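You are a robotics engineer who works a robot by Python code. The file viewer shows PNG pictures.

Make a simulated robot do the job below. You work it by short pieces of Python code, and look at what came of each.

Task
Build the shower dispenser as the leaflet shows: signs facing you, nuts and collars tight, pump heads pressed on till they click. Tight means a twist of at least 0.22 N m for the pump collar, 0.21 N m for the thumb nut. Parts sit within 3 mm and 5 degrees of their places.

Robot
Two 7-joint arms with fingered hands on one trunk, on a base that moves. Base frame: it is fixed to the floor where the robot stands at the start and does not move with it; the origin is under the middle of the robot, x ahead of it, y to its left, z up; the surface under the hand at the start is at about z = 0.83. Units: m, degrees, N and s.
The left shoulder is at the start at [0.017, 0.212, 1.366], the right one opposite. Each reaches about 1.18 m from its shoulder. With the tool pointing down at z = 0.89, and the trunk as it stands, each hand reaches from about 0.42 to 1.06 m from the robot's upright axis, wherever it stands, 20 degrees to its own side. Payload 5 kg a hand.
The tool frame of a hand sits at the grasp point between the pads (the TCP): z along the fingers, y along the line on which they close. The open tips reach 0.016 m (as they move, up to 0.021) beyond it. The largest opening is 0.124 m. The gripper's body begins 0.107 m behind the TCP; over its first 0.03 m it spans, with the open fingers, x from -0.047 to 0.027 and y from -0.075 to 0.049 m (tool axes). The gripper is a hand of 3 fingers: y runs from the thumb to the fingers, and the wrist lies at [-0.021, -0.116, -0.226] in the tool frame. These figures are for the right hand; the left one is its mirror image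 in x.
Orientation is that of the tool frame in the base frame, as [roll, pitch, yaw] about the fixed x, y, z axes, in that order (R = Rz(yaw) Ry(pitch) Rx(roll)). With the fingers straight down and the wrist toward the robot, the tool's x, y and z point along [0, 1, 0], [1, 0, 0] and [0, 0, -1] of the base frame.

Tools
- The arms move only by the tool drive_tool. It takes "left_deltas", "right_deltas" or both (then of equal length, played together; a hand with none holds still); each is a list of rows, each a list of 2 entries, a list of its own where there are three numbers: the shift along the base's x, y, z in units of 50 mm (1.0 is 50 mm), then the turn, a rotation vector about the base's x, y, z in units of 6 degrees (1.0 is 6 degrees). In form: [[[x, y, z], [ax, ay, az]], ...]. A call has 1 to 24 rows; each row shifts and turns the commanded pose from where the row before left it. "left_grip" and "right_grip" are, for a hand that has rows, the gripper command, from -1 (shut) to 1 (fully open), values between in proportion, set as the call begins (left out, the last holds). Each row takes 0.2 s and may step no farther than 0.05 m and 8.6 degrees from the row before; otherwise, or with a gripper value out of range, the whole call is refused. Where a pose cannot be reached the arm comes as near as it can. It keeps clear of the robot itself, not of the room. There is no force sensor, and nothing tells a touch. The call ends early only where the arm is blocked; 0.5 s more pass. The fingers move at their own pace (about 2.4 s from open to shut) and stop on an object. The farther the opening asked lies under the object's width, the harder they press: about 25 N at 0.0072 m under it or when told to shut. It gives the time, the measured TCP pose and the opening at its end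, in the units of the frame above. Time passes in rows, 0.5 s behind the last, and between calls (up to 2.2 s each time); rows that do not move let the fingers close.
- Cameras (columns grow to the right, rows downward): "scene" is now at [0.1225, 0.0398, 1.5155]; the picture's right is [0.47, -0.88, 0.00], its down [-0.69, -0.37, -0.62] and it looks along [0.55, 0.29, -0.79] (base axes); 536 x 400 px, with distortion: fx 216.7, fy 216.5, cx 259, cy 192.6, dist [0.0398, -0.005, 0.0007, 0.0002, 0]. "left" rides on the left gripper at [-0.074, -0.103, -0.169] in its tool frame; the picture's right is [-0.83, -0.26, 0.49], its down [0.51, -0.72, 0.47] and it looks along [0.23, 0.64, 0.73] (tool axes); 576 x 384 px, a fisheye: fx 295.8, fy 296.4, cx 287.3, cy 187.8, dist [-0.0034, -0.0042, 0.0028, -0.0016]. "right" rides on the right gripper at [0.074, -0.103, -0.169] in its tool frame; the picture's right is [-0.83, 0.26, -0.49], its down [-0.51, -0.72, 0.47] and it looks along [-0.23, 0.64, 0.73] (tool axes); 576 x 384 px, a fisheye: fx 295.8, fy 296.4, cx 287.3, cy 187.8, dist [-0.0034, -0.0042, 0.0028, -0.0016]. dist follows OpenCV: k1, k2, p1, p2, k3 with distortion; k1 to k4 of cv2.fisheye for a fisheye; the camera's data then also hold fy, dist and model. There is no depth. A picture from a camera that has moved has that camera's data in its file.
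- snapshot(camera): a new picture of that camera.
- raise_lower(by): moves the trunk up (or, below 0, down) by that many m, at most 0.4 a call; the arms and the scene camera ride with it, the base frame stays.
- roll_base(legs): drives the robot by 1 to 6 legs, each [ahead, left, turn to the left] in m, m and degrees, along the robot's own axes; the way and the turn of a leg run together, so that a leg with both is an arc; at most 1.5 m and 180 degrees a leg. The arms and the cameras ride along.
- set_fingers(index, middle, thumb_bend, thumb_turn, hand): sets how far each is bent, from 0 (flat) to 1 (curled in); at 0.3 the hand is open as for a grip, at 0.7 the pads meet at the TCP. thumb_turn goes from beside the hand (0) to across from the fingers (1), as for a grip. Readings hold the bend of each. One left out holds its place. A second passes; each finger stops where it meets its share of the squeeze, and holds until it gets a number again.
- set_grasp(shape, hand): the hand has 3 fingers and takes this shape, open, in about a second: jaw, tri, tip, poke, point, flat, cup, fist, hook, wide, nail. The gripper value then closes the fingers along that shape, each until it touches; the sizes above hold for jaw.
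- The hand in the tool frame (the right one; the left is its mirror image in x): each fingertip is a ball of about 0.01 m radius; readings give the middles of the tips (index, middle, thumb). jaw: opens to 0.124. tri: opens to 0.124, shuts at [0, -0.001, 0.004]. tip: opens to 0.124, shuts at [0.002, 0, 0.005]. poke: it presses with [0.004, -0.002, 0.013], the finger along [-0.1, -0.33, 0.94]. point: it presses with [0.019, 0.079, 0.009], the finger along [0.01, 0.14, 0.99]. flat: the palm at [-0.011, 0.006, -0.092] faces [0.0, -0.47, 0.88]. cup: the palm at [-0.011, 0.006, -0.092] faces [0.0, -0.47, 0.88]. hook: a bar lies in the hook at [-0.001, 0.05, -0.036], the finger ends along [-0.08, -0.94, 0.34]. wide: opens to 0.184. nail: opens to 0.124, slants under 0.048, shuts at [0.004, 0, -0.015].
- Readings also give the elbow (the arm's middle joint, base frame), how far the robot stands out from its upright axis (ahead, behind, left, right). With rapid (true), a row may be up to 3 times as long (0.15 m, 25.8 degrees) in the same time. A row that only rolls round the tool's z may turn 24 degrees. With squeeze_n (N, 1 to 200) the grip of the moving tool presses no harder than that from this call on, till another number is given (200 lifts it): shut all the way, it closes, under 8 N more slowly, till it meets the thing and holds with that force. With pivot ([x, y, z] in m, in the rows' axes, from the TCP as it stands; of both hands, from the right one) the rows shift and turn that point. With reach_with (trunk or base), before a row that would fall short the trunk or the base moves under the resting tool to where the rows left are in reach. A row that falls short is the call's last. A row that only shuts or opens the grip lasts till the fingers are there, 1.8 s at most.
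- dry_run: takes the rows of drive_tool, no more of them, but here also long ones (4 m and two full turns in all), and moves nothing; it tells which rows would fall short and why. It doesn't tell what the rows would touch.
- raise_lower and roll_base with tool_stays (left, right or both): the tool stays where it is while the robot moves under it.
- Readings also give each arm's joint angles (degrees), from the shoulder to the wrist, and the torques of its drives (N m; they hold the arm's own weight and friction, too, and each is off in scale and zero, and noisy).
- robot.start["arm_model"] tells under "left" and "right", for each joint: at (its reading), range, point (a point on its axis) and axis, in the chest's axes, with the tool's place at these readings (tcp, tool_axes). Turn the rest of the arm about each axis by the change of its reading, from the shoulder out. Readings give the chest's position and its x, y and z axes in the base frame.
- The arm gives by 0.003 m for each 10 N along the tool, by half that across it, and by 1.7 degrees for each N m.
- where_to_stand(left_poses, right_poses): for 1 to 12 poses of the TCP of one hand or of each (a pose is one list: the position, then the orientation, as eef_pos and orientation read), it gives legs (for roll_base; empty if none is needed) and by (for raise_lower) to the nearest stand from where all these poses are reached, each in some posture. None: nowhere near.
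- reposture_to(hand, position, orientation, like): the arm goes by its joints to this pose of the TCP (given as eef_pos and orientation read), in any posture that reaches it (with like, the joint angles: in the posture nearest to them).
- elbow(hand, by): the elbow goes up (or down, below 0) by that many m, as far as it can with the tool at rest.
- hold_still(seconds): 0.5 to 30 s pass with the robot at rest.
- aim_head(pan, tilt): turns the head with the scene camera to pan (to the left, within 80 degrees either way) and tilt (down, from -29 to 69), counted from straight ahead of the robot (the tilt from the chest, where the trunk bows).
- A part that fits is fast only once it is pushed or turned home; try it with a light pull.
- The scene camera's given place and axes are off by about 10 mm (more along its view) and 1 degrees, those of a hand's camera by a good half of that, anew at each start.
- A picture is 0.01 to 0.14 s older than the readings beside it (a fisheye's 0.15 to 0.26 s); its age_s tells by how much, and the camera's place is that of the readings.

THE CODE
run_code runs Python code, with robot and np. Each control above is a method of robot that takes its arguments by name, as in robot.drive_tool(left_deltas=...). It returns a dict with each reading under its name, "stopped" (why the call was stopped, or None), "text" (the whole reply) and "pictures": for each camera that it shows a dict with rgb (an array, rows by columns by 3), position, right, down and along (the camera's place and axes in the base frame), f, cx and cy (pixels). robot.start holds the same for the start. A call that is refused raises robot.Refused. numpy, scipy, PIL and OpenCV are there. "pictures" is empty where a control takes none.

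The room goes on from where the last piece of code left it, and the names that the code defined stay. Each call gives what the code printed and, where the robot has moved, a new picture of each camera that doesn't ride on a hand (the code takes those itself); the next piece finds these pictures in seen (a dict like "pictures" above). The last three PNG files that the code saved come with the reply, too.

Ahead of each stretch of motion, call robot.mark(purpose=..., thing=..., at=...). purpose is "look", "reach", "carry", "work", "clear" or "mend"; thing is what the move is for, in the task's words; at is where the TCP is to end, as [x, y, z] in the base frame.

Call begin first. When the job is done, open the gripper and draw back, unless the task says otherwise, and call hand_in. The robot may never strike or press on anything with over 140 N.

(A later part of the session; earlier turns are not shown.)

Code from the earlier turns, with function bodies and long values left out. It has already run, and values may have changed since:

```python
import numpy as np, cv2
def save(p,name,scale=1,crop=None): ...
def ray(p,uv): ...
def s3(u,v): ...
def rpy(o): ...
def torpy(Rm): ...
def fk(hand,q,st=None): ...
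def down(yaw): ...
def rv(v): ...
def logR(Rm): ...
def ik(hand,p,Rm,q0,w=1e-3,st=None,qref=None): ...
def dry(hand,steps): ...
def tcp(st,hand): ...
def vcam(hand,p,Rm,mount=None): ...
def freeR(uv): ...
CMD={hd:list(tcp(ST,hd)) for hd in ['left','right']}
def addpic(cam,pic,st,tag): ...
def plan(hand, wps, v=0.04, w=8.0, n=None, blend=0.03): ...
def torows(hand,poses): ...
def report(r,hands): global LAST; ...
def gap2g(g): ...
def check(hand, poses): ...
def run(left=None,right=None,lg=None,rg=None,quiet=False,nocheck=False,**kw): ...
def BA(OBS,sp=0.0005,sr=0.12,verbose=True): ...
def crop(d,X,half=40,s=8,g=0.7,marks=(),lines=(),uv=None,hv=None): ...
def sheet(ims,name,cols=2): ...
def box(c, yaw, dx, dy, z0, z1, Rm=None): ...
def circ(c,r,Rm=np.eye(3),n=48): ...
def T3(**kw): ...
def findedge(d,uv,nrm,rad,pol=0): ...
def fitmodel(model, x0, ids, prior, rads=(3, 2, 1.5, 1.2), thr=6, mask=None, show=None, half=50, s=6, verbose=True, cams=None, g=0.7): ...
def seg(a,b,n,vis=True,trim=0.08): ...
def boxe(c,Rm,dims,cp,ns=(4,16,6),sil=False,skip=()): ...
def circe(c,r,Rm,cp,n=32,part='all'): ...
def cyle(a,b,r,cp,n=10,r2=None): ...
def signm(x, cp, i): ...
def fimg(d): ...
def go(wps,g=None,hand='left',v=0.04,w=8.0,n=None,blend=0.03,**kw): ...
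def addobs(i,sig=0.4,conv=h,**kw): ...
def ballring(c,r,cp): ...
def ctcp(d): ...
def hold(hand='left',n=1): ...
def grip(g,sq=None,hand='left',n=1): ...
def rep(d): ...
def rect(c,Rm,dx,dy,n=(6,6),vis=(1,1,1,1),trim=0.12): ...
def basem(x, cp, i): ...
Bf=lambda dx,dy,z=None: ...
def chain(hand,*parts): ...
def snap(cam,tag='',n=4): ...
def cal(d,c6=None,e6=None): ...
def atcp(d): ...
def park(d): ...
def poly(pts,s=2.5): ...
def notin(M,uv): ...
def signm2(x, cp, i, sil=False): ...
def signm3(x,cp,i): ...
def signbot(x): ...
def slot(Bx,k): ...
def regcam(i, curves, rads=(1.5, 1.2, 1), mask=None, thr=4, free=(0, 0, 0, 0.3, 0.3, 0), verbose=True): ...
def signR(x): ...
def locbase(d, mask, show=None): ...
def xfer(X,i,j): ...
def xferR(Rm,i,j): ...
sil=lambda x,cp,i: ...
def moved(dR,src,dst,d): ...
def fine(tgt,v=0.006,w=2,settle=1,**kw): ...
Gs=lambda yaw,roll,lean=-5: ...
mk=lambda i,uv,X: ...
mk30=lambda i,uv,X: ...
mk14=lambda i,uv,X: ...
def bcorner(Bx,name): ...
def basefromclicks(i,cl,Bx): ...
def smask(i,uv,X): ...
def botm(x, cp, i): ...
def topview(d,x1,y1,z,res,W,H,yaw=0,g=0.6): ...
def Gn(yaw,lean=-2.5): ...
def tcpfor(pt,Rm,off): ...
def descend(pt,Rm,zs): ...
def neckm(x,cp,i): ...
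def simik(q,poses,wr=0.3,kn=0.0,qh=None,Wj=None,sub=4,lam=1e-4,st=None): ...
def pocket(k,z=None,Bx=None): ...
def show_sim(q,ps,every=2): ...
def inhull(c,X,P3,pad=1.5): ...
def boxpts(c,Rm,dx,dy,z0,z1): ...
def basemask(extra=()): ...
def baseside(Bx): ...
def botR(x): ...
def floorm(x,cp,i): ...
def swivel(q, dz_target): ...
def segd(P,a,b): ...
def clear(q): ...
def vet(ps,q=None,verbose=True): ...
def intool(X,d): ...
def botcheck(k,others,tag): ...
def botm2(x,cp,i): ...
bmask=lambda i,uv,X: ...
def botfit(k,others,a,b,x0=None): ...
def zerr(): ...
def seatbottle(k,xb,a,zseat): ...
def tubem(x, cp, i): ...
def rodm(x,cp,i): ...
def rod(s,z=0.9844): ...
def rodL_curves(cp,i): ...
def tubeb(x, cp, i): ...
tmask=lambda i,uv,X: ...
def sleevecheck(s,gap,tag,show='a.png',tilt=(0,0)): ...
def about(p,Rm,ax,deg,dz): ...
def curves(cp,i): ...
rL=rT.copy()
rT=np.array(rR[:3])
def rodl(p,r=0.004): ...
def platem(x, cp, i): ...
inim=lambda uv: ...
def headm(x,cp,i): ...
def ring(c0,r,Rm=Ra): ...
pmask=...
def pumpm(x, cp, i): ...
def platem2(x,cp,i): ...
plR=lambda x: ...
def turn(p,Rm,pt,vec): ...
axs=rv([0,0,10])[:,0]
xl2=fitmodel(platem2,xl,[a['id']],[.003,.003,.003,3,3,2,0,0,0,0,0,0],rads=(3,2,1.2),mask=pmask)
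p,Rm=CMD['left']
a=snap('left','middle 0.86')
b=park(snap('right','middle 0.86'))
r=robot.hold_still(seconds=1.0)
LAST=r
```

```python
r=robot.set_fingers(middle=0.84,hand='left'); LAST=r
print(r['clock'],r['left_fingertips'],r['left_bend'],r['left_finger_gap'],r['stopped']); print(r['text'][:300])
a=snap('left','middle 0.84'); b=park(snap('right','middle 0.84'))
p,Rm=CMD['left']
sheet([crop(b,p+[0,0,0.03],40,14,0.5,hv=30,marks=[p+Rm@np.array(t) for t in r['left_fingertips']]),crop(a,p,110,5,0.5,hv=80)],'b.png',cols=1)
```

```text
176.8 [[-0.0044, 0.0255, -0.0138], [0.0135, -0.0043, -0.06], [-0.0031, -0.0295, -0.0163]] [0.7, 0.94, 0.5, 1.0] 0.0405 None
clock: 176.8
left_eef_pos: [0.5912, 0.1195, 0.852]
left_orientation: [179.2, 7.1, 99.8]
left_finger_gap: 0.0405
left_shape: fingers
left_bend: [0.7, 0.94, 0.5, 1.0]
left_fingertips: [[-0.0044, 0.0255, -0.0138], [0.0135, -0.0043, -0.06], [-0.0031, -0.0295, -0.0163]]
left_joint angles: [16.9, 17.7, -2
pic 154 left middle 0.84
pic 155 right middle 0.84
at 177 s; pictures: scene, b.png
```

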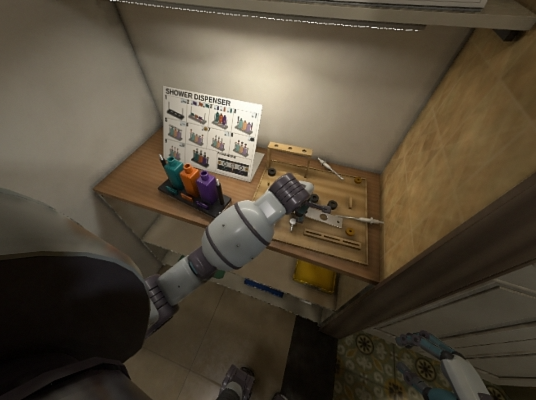

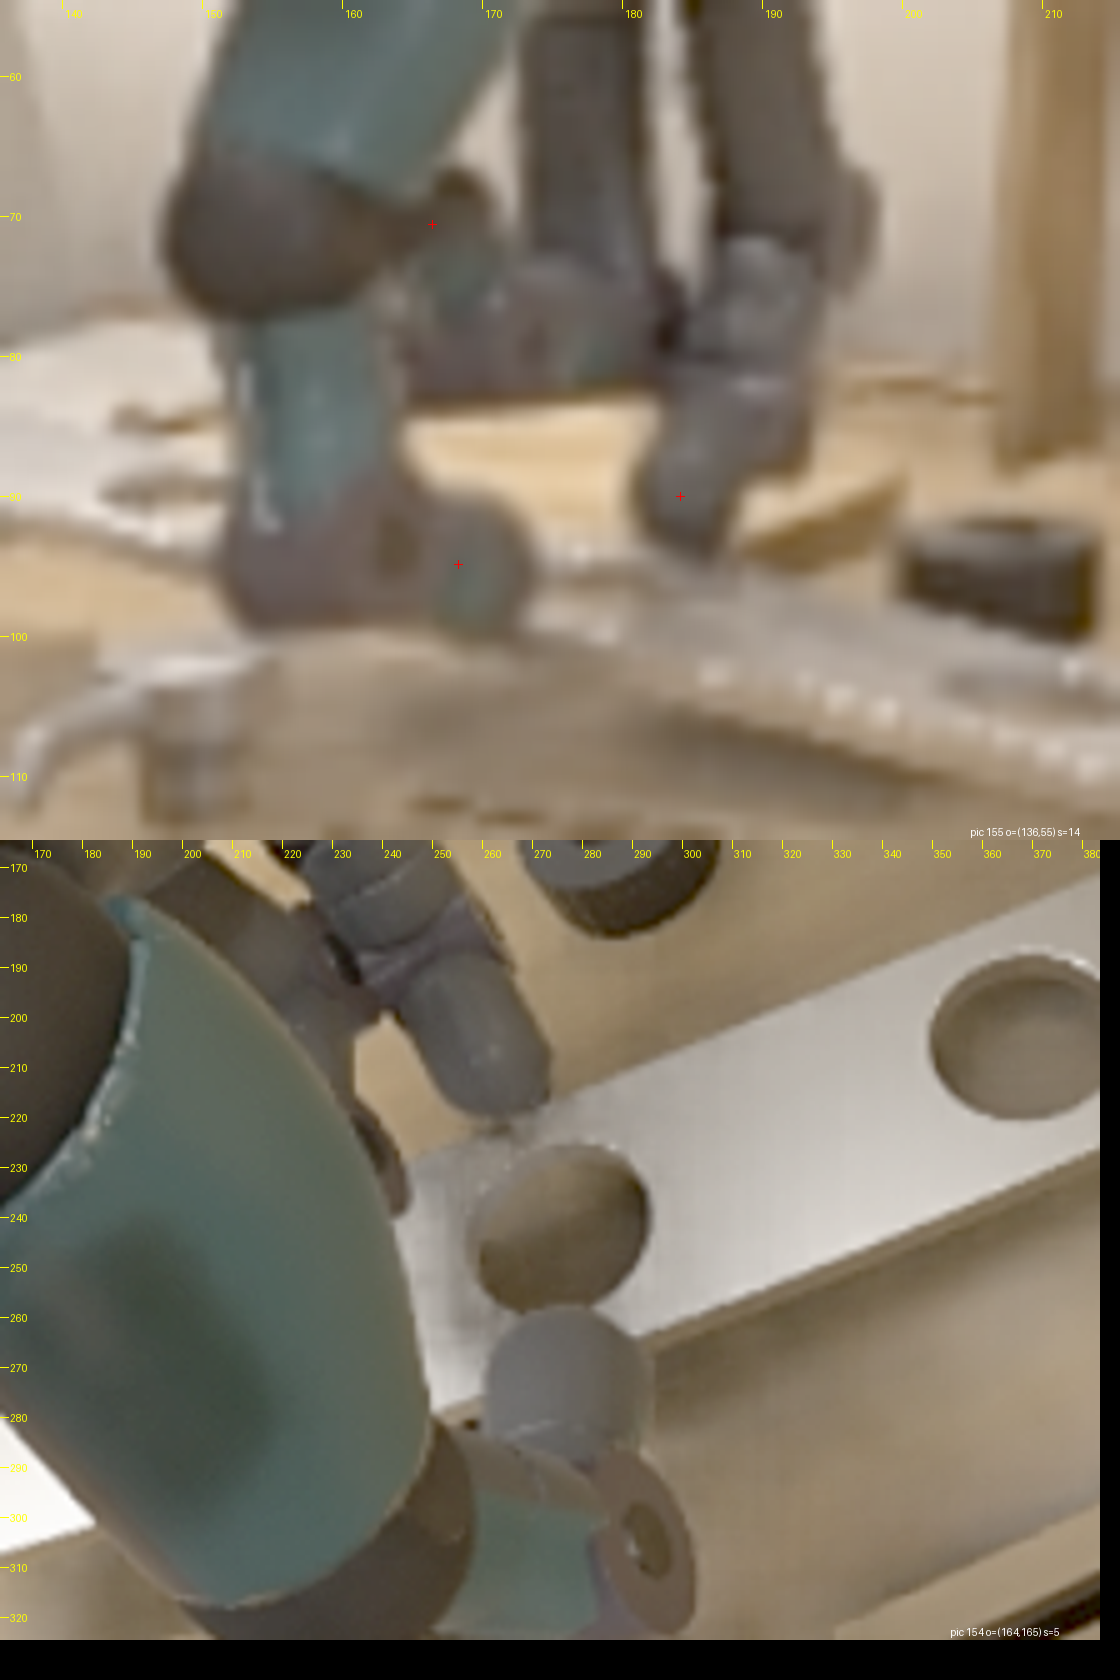

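```python
r=robot.set_fingers(middle=0.73,hand='left'); LAST=r
print(r['clock'],r['left_fingertips'],r['left_bend'],r['left_finger_gap'],r['stopped'])
a=snap('left','middle 0.73'); b=park(snap('right','middle 0.73'))
p,Rm=CMD['left']
sheet([crop(b,p+[0,0,0.03],40,14,0.5,hv=30,marks=[p+Rm@np.array(t) for t in r['left_fingertips']]),crop(a,p,110,5,0.5,hv=80)],'b.png',cols=1)
```

```text
177.7 [[-0.0044, 0.0255, -0.0138], [0.0136, -0.0043, -0.0537], [-0.0031, -0.0295, -0.0163]] [0.7, 0.91, 0.5, 1.0] 0.0405 None
pic 156 left middle 0.73
pic 157 right middle 0.73
at 178 s; pictures: scene, b.png
```

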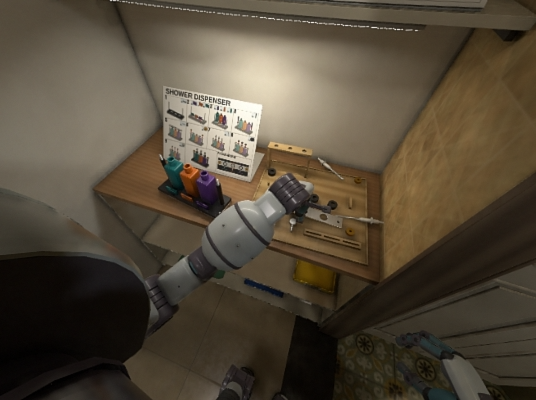

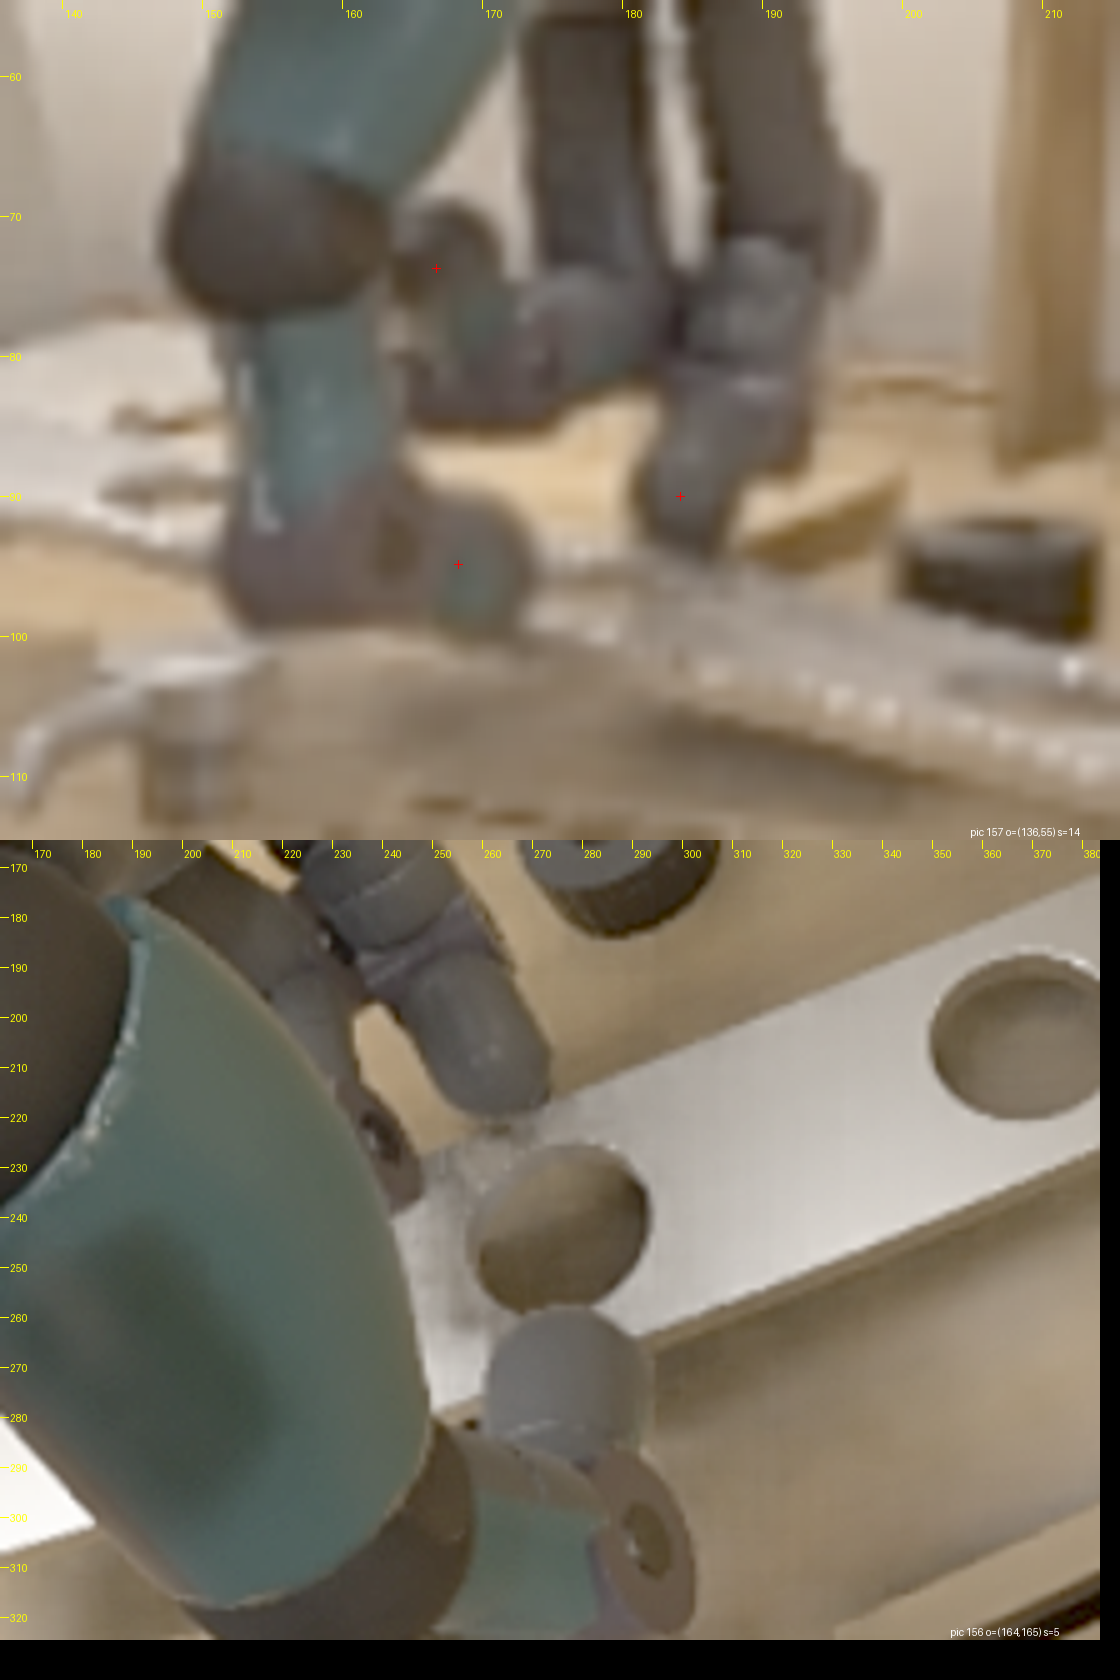

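```python
for k in range(5):
    r=robot.set_fingers(middle=0.73,hand='left'); LAST=r
    print(r['clock'],r['left_fingertips'],r['left_bend'],r['left_finger_gap'],r['stopped'])
    if r['left_fingertips'][1][2]>-0.036: break
a=snap('left','middle lower'); b=park(snap('right','middle lower'))
p,Rm=CMD['left']
sheet([crop(b,p+[0,0,0.03],40,14,0.5,hv=30,marks=[p+Rm@np.array(t) for t in r['left_fingertips']]),crop(a,p,110,5,0.5,hv=80)],'b.png',cols=1)
```

```text
178.6 [[-0.0044, 0.0255, -0.0138], [0.0129, -0.0038, -0.0473], [-0.0031, -0.0295, -0.0163]] [0.7, 0.88, 0.5, 1.0] 0.0405 None
179.5 [[-0.0044, 0.0255, -0.0138], [0.013, -0.005, -0.043], [-0.0031, -0.0295, -0.0163]] [0.7, 0.87, 0.5, 1.0] 0.0405 None
180.4 [[-0.0044, 0.0255, -0.0138], [0.0138, -0.0061, -0.0385], [-0.0031, -0.0295, -0.0163]] [0.7, 0.85, 0.5, 1.0] 0.0406 None
181.3 [[-0.0044, 0.0255, -0.0138], [0.0136, -0.0069, -0.0349], [-0.0031, -0.0295, -0.0163]] [0.7, 0.84, 0.5, 1.0] 0.0406 None
pic 158 left middle lower
pic 159 right middle lower
at 181 s; pictures: scene, b.png
```

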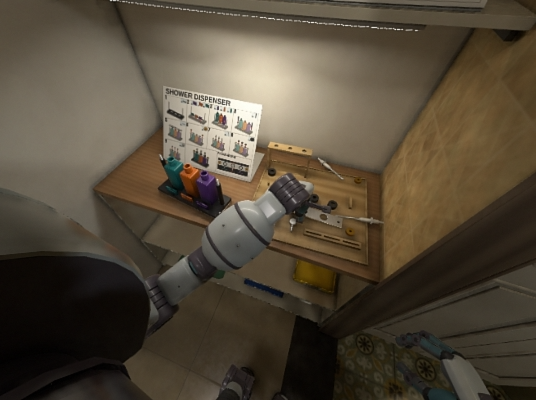

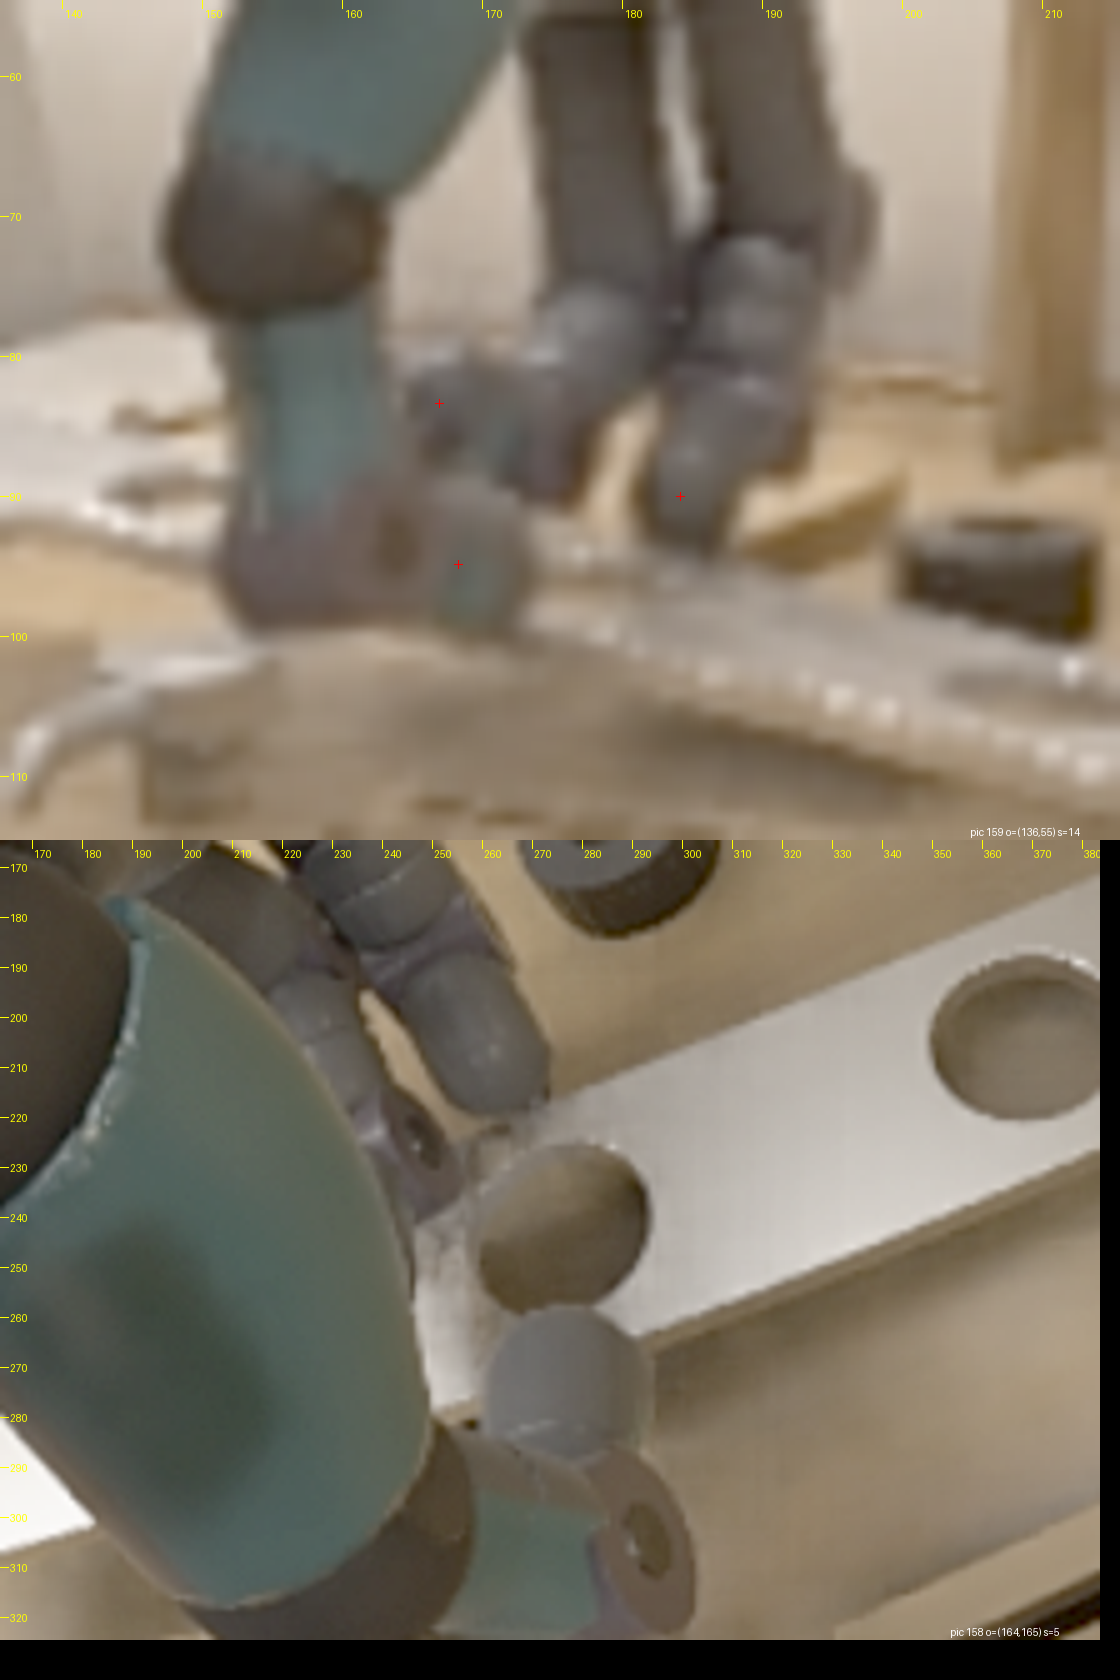

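```python
def toolray(d,uv,axis,val):
    c=cal(d); o=intool(c['position'],d); X=c['position']+0.1*np.array(ray(c,uv)[1] if isinstance(ray(c,uv),tuple) else ray(c,uv)); v=intool(X,d)-o
    return o+v*(val-o[axis])/v[axis]
for xv in (0.004,0.006): print(toolray(a,(164+420/5-.5,165+(1143-840)/5-.5),0,xv))
xl2=fitmodel(platem2,np.r_[xl2[:2],xl2[2]-0.016,6.5,xl2[4:]]+np.r_[-0.0005,0.003,np.zeros(10)],[a['id']],[.003,.003,.003,3,3,2,0,0,0,0,0,0],rads=(4,3,2,1.2),mask=pmask)
c0=intool(xl2[:3],a); ex=intool(xl2[:3]+plR(xl2)[:,1]*0.01,a)-c0; print(c0,ex*100)
```

```text
[ 0.004   0.0089 -0.0259]
[ 0.006   0.0117 -0.0223]
fit [ 0.5911  0.1166  0.8567  6.1543 -0.0121  9.7823  0.0418  0.2777  0.072   0.0142  0.1251  0.0048] 
 sd [0.0002 0.0001 0.0002 0.1387 0.3075 0.0866 0.     0.     0.     0.     0.     0.    ] n [122] med px 0.17
[-0.0031 -0.0007 -0.0052] [ 0.9739  0.0035 -0.2273]
at 181 s; pictures: none, as the robot has not moved
```

```python
for k in range(2):
    r=robot.set_fingers(middle=0.73,hand='left'); LAST=r
    print(r['clock'],r['left_fingertips'],r['left_bend'],r['left_finger_gap'],r['stopped'])
robot.mark(purpose='carry',thing='plate',at=[0.48,0.52,0.96])
p,Rm=CMD['left']; pv=p+Rm@[0,0,-0.005]
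t1=turn(p,Rm,pv,-3*axs)
ps=plan('left',[(t1[0]+[0,0,0.022],t1[1])],v=0.005,w=2,blend=0.002)
run(ps+[ps[-1]])
print(LAST['left_fingertips'],LAST['left_bend'])
a=snap('left','plate up 3'); b=park(snap('right','plate up 3'))
sheet([crop(b,p+[0,0,0.02],80,9,0.6,hv=35),crop(a,p+[0,0,0.02],180,4,0.6,hv=100)],'b.png',cols=1)
```

```text
182.2 [[-0.0044, 0.0255, -0.0138], [0.0142, -0.0078, -0.0289], [-0.0031, -0.0295, -0.0163]] [0.7, 0.82, 0.5, 1.0] 0.0406 None
183.1 [[-0.0059, 0.0265, -0.0143], [0.0152, -0.0033, -0.0222], [-0.0031, -0.0295, -0.0163]] [0.71, 0.79, 0.5, 1.0] 0.0396 None
left t 184.7 pos [0.5919 0.1179 0.8759] err mm [ 0.1 -1.4  2. ] ori [179.4, 10.0, 99.7] err [-0.04  0.22 -0.17] gap 0.0395 elbow [0.1047, 0.344, 0.9143]
[[-0.0059, 0.0265, -0.0143], [0.0152, -0.0033, -0.0222], [-0.0031, -0.0295, -0.0163]] [0.71, 0.79, 0.5, 1.0]
pic 160 left plate up 3
pic 161 right plate up 3
at 185 s; pictures: scene, b.png
```

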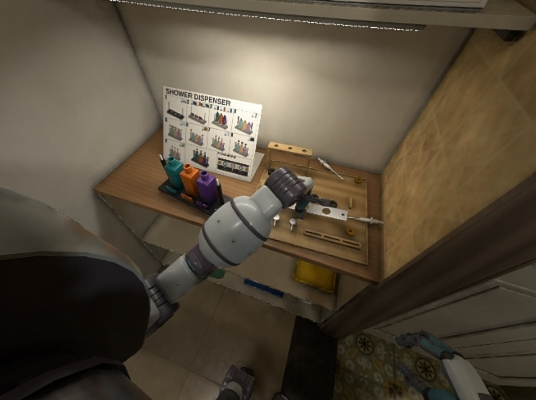

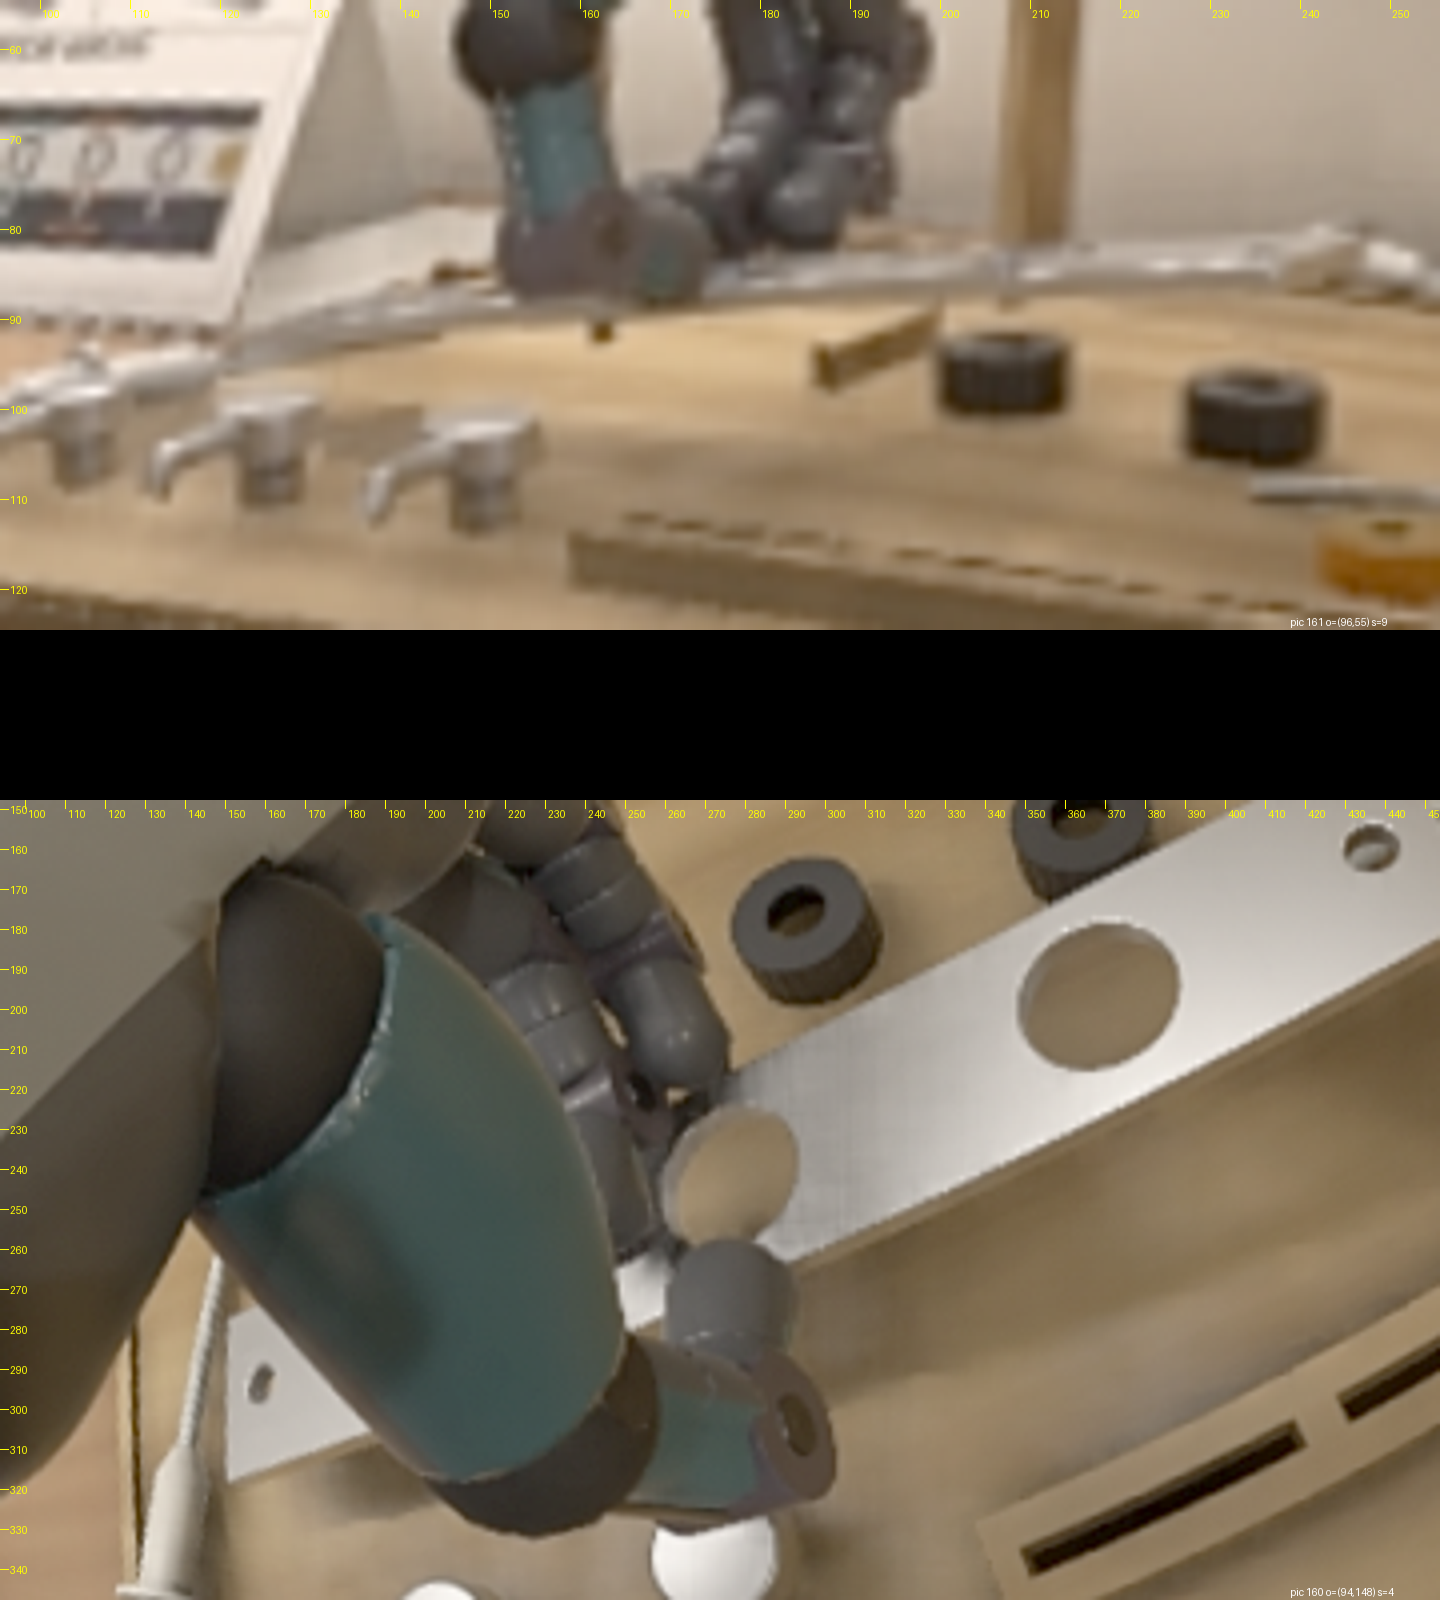

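```python
p,Rm=CMD['left']
x0=xl2.copy(); x0[:3]=p+Rm@[-0.0031,-0.0007,-0.0052]+[0,0,0.001]; x0[3]=-8.5; x0[5]=8
xl3=fitmodel(platem2,x0,[a['id']],[.003,.003,.003,4,3,3,0,0,0,0,0,0],rads=(7,5,3,2,1.2),mask=pmask,show='a.png',half=(170,110),s=4)
def plrep(x,d):
    c0=intool(x[:3],d); ex=intool(x[:3]+plR(x)[:,1]*0.01,d)-c0; ey=intool(x[:3]+plR(x)[:,0]*0.01,d)-c0
    print('in tool',c0,ex*100,ey*100,'ends',x[:3]+plR(x)@[0,0.138,0],x[:3]-plR(x)@[0,0.138,0])
plrep(xl3,a)
```

```text
fit [ 0.5922  0.1145  0.8803 -7.9381  0.7023  7.2429  0.0418  0.2777  0.072   0.0142  0.1251  0.0048] 
 sd [0.0002 0.0001 0.0002 0.1372 0.2905 0.0862 0.     0.     0.     0.     0.     0.    ] n [122] med px 0.12
in tool [-0.0037 -0.0004 -0.0049] [ 0.9985  0.0431 -0.0352] [-0.042   0.9987  0.031 ] ends [0.575  0.2501 0.8612] [ 0.6095 -0.0211  0.8993]
at 185 s; pictures: a.png
```

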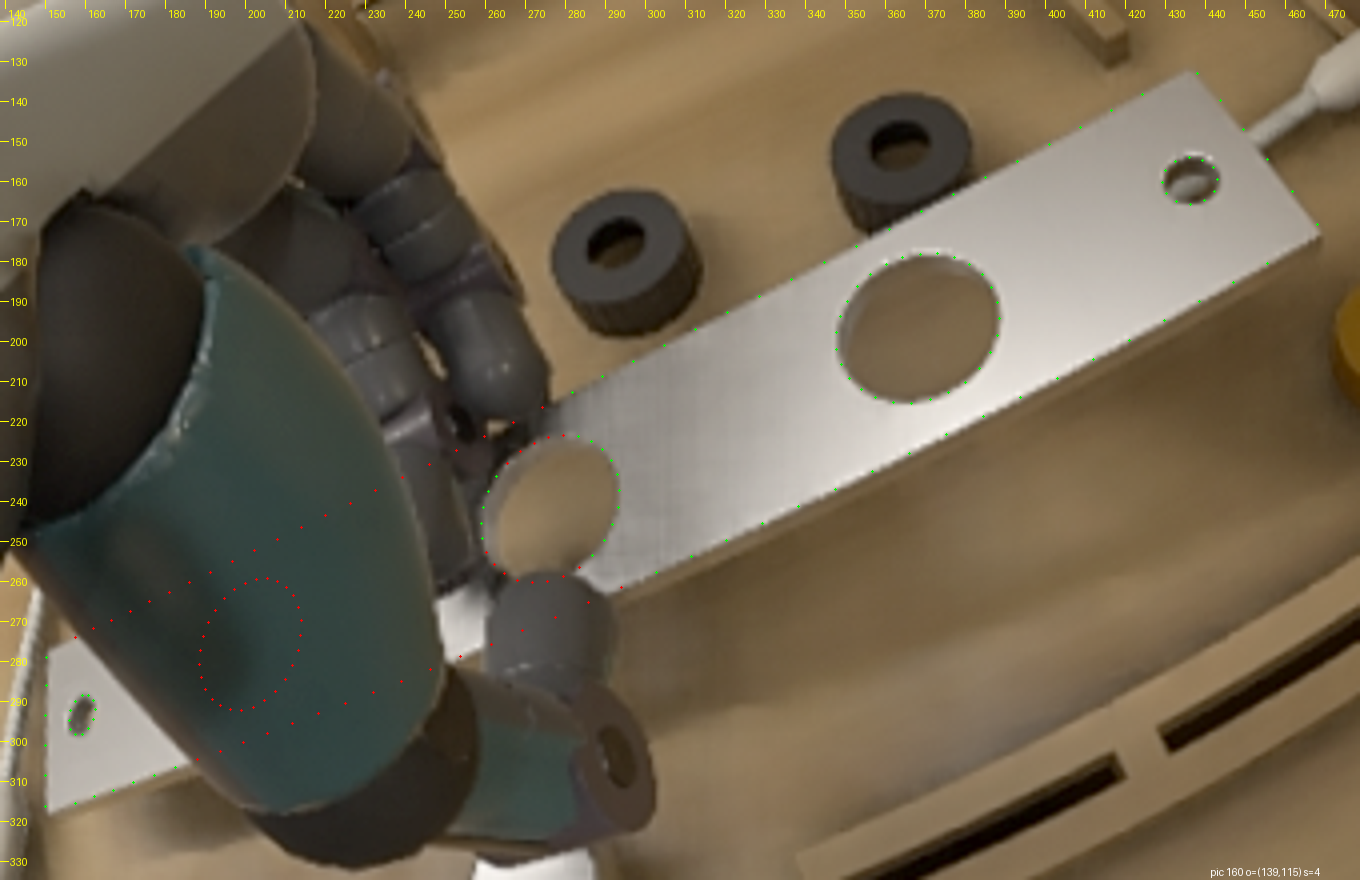

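```python
cR=(rL+rT)/2; byaw=np.degrees(np.arctan2(-(rL-rT)[0],(rL-rT)[1])); print(cR,byaw)
def plgoal(x,d,c,tilt,yaw):
    Rt=rv([0,0,yaw])@rv([tilt,0,0]); return moved(Rt@plR(x).T,x[:3],c,d)
p,Rm=CMD['left']
g1=plgoal(xl3,a,xl3[:3]+[-0.01,0.01,0.07],1,6)
g2=plgoal(xl3,a,np.r_[0.54,0.25,1.03],2,3)
g3=plgoal(xl3,a,np.r_[cR[0]+0.005,cR[1]-0.04,1.035],2,byaw)
g4=plgoal(xl3,a,np.r_[cR[:2],1.03],2,byaw)
g5=plgoal(xl3,a,np.r_[cR[:2],1.010],2,byaw)
ps=chain('left',([g1],dict(v=0.012,w=1.8,blend=0.008)))
print(vet(ps)); run(ps)
a=snap('left','plate up 4')
x0=xl3.copy(); x0[:3]+=[-0.01,0.01,0.07]; x0[3:6]=[1,0,6]
xl4=fitmodel(platem2,x0,[a['id']],[.003,.003,.003,4,3,3,0,0,0,0,0,0],rads=(5,3,2,1.2),mask=pmask,show='a.png',half=(170,110),s=4)
plrep(xl4,a); print(LAST['left_fingertips'])
```

```text
[0.4801 0.5175 0.9844] -0.5693417907844338
rows 8 clear asm/shelf/wall/table [0.142 0.229 0.415 0.103] err 0.0 margin [ 83.  41. 124.  19. 159.  19. 133.] end [ 23.  19. -23. 125.   1. -96.  36.] [0.15 0.35 0.93]
True
left t 186.7 pos [0.5827 0.1279 0.9457] err mm [ 0.9 -2.3  1.3] ori [178.0, 1.4, 98.5] err [-0.28 -0.11 -0.02] gap 0.0395 elbow [0.1519, 0.3531, 0.9255]
pic 162 left plate up 4
fit [ 0.5822  0.1243  0.9499  0.9134 -0.1822  6.1617  0.0418  0.2777  0.072   0.0142  0.1251  0.0048] 
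 sd [0.0002 0.0001 0.0003 0.1269 0.2989 0.0869 0.     0.     0.     0.     0.     0.    ] n [122] med px 0.13
in tool [-0.0037 -0.0003 -0.0049] [ 0.9984  0.0425 -0.0379] [-0.0413  0.9987  0.0323] ends [0.5674 0.2615 0.9521] [ 0.597  -0.0128  0.9477]
[[-0.0059, 0.0265, -0.0143], [0.0152, -0.0033, -0.0222], [-0.0031, -0.0295, -0.0163]]
at 187 s; pictures: scene, a.png
```

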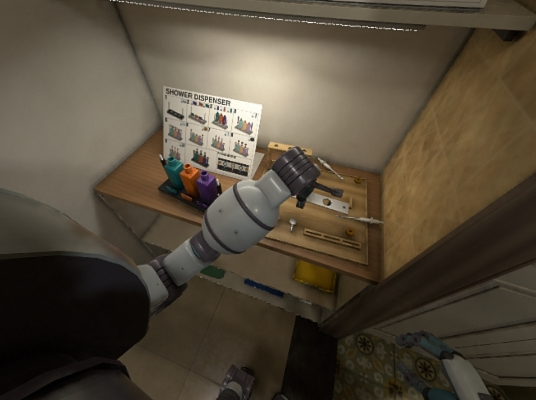

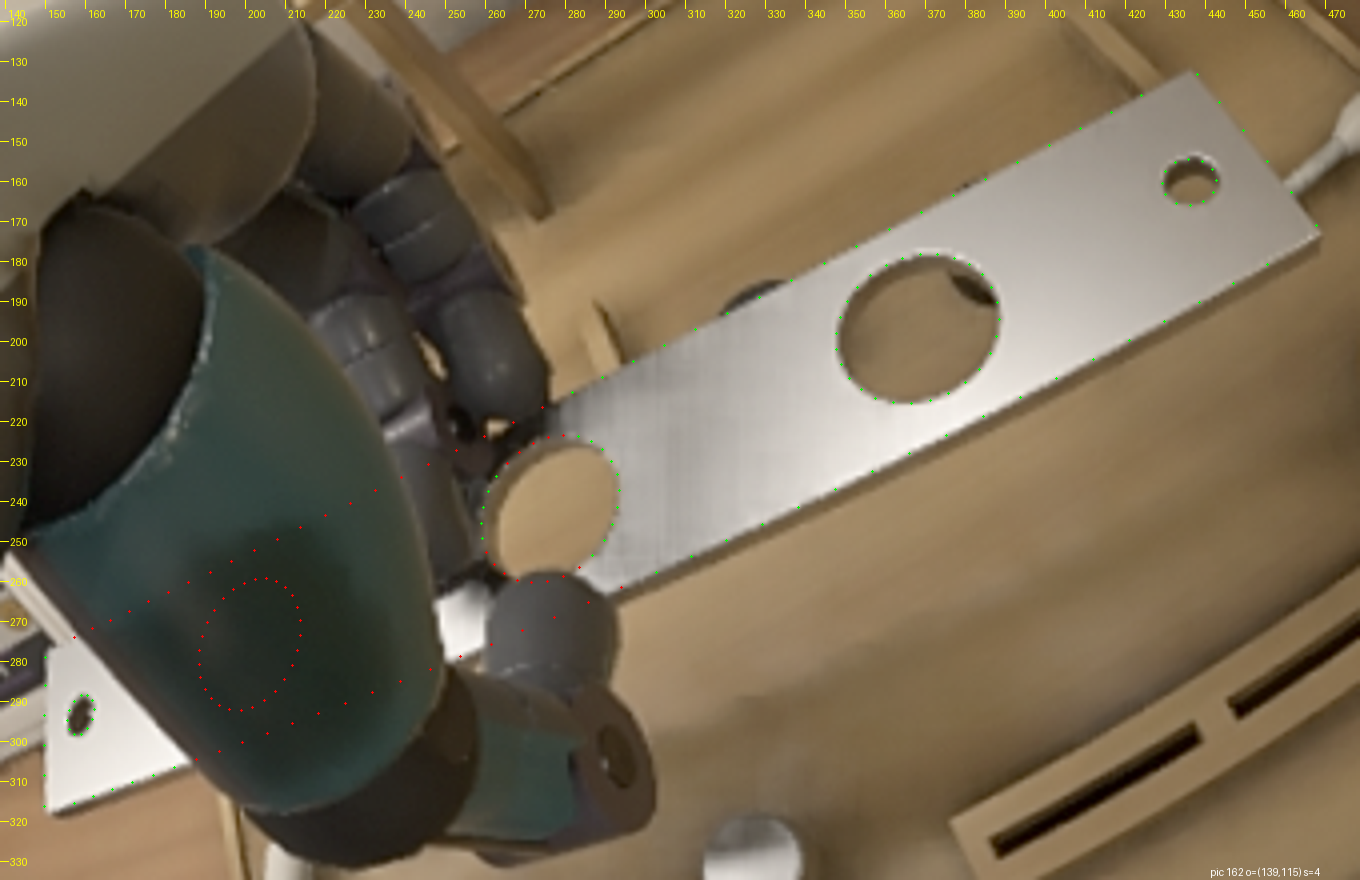

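```python
g2=plgoal(xl4,a,np.r_[0.545,0.215,1.035],2,3)
g3=plgoal(xl4,a,np.r_[cR[0]+0.006,cR[1]-0.04,1.04],2,byaw)
g4=plgoal(xl4,a,np.r_[cR[:2],1.032],2,byaw)
g5=plgoal(xl4,a,np.r_[cR[:2],1.008],2,byaw)
ps=chain('left',([g2,g3,g4],dict(v=0.022,w=3,blend=0.03)),([g5],dict(v=0.008,blend=0.003)))
if vet(ps):
    print(len(ps)); run(ps+[ps[-1]])
    a=snap('left','plate over necks'); b=park(snap('right','plate over necks'))
    print(LAST['left_fingertips'])
    save(a,'a.png',2.5); sheet([crop(b,np.r_[cR[:2],0.97],45,14,0.6)],'b.png')
```

```text
rows 27 clear asm/shelf/wall/table [0.149 0.201 0.216 0.122] err 0.0 margin [ 65.  42. 115.   8. 116.  12. 136.] end [ -1.  38.  31. 124.  46. -85.   2.] [-0.03  0.52  1.  ]
27
left t 192.8 pos [0.4796 0.5222 1.0042] err mm [-0.6 -1.3  1.6] ori [178.2, 0.1, 92.1] err [-0.09 -0.01  0.3 ] gap 0.0395 elbow [-0.0247, 0.5198, 1.0015]
pic 163 left plate over necks
pic 164 right plate over necks
[[-0.0059, 0.0265, -0.0143], [0.0152, -0.0033, -0.0222], [-0.0031, -0.0295, -0.0163]]
at 193 s; pictures: scene, a.png, b.png
```

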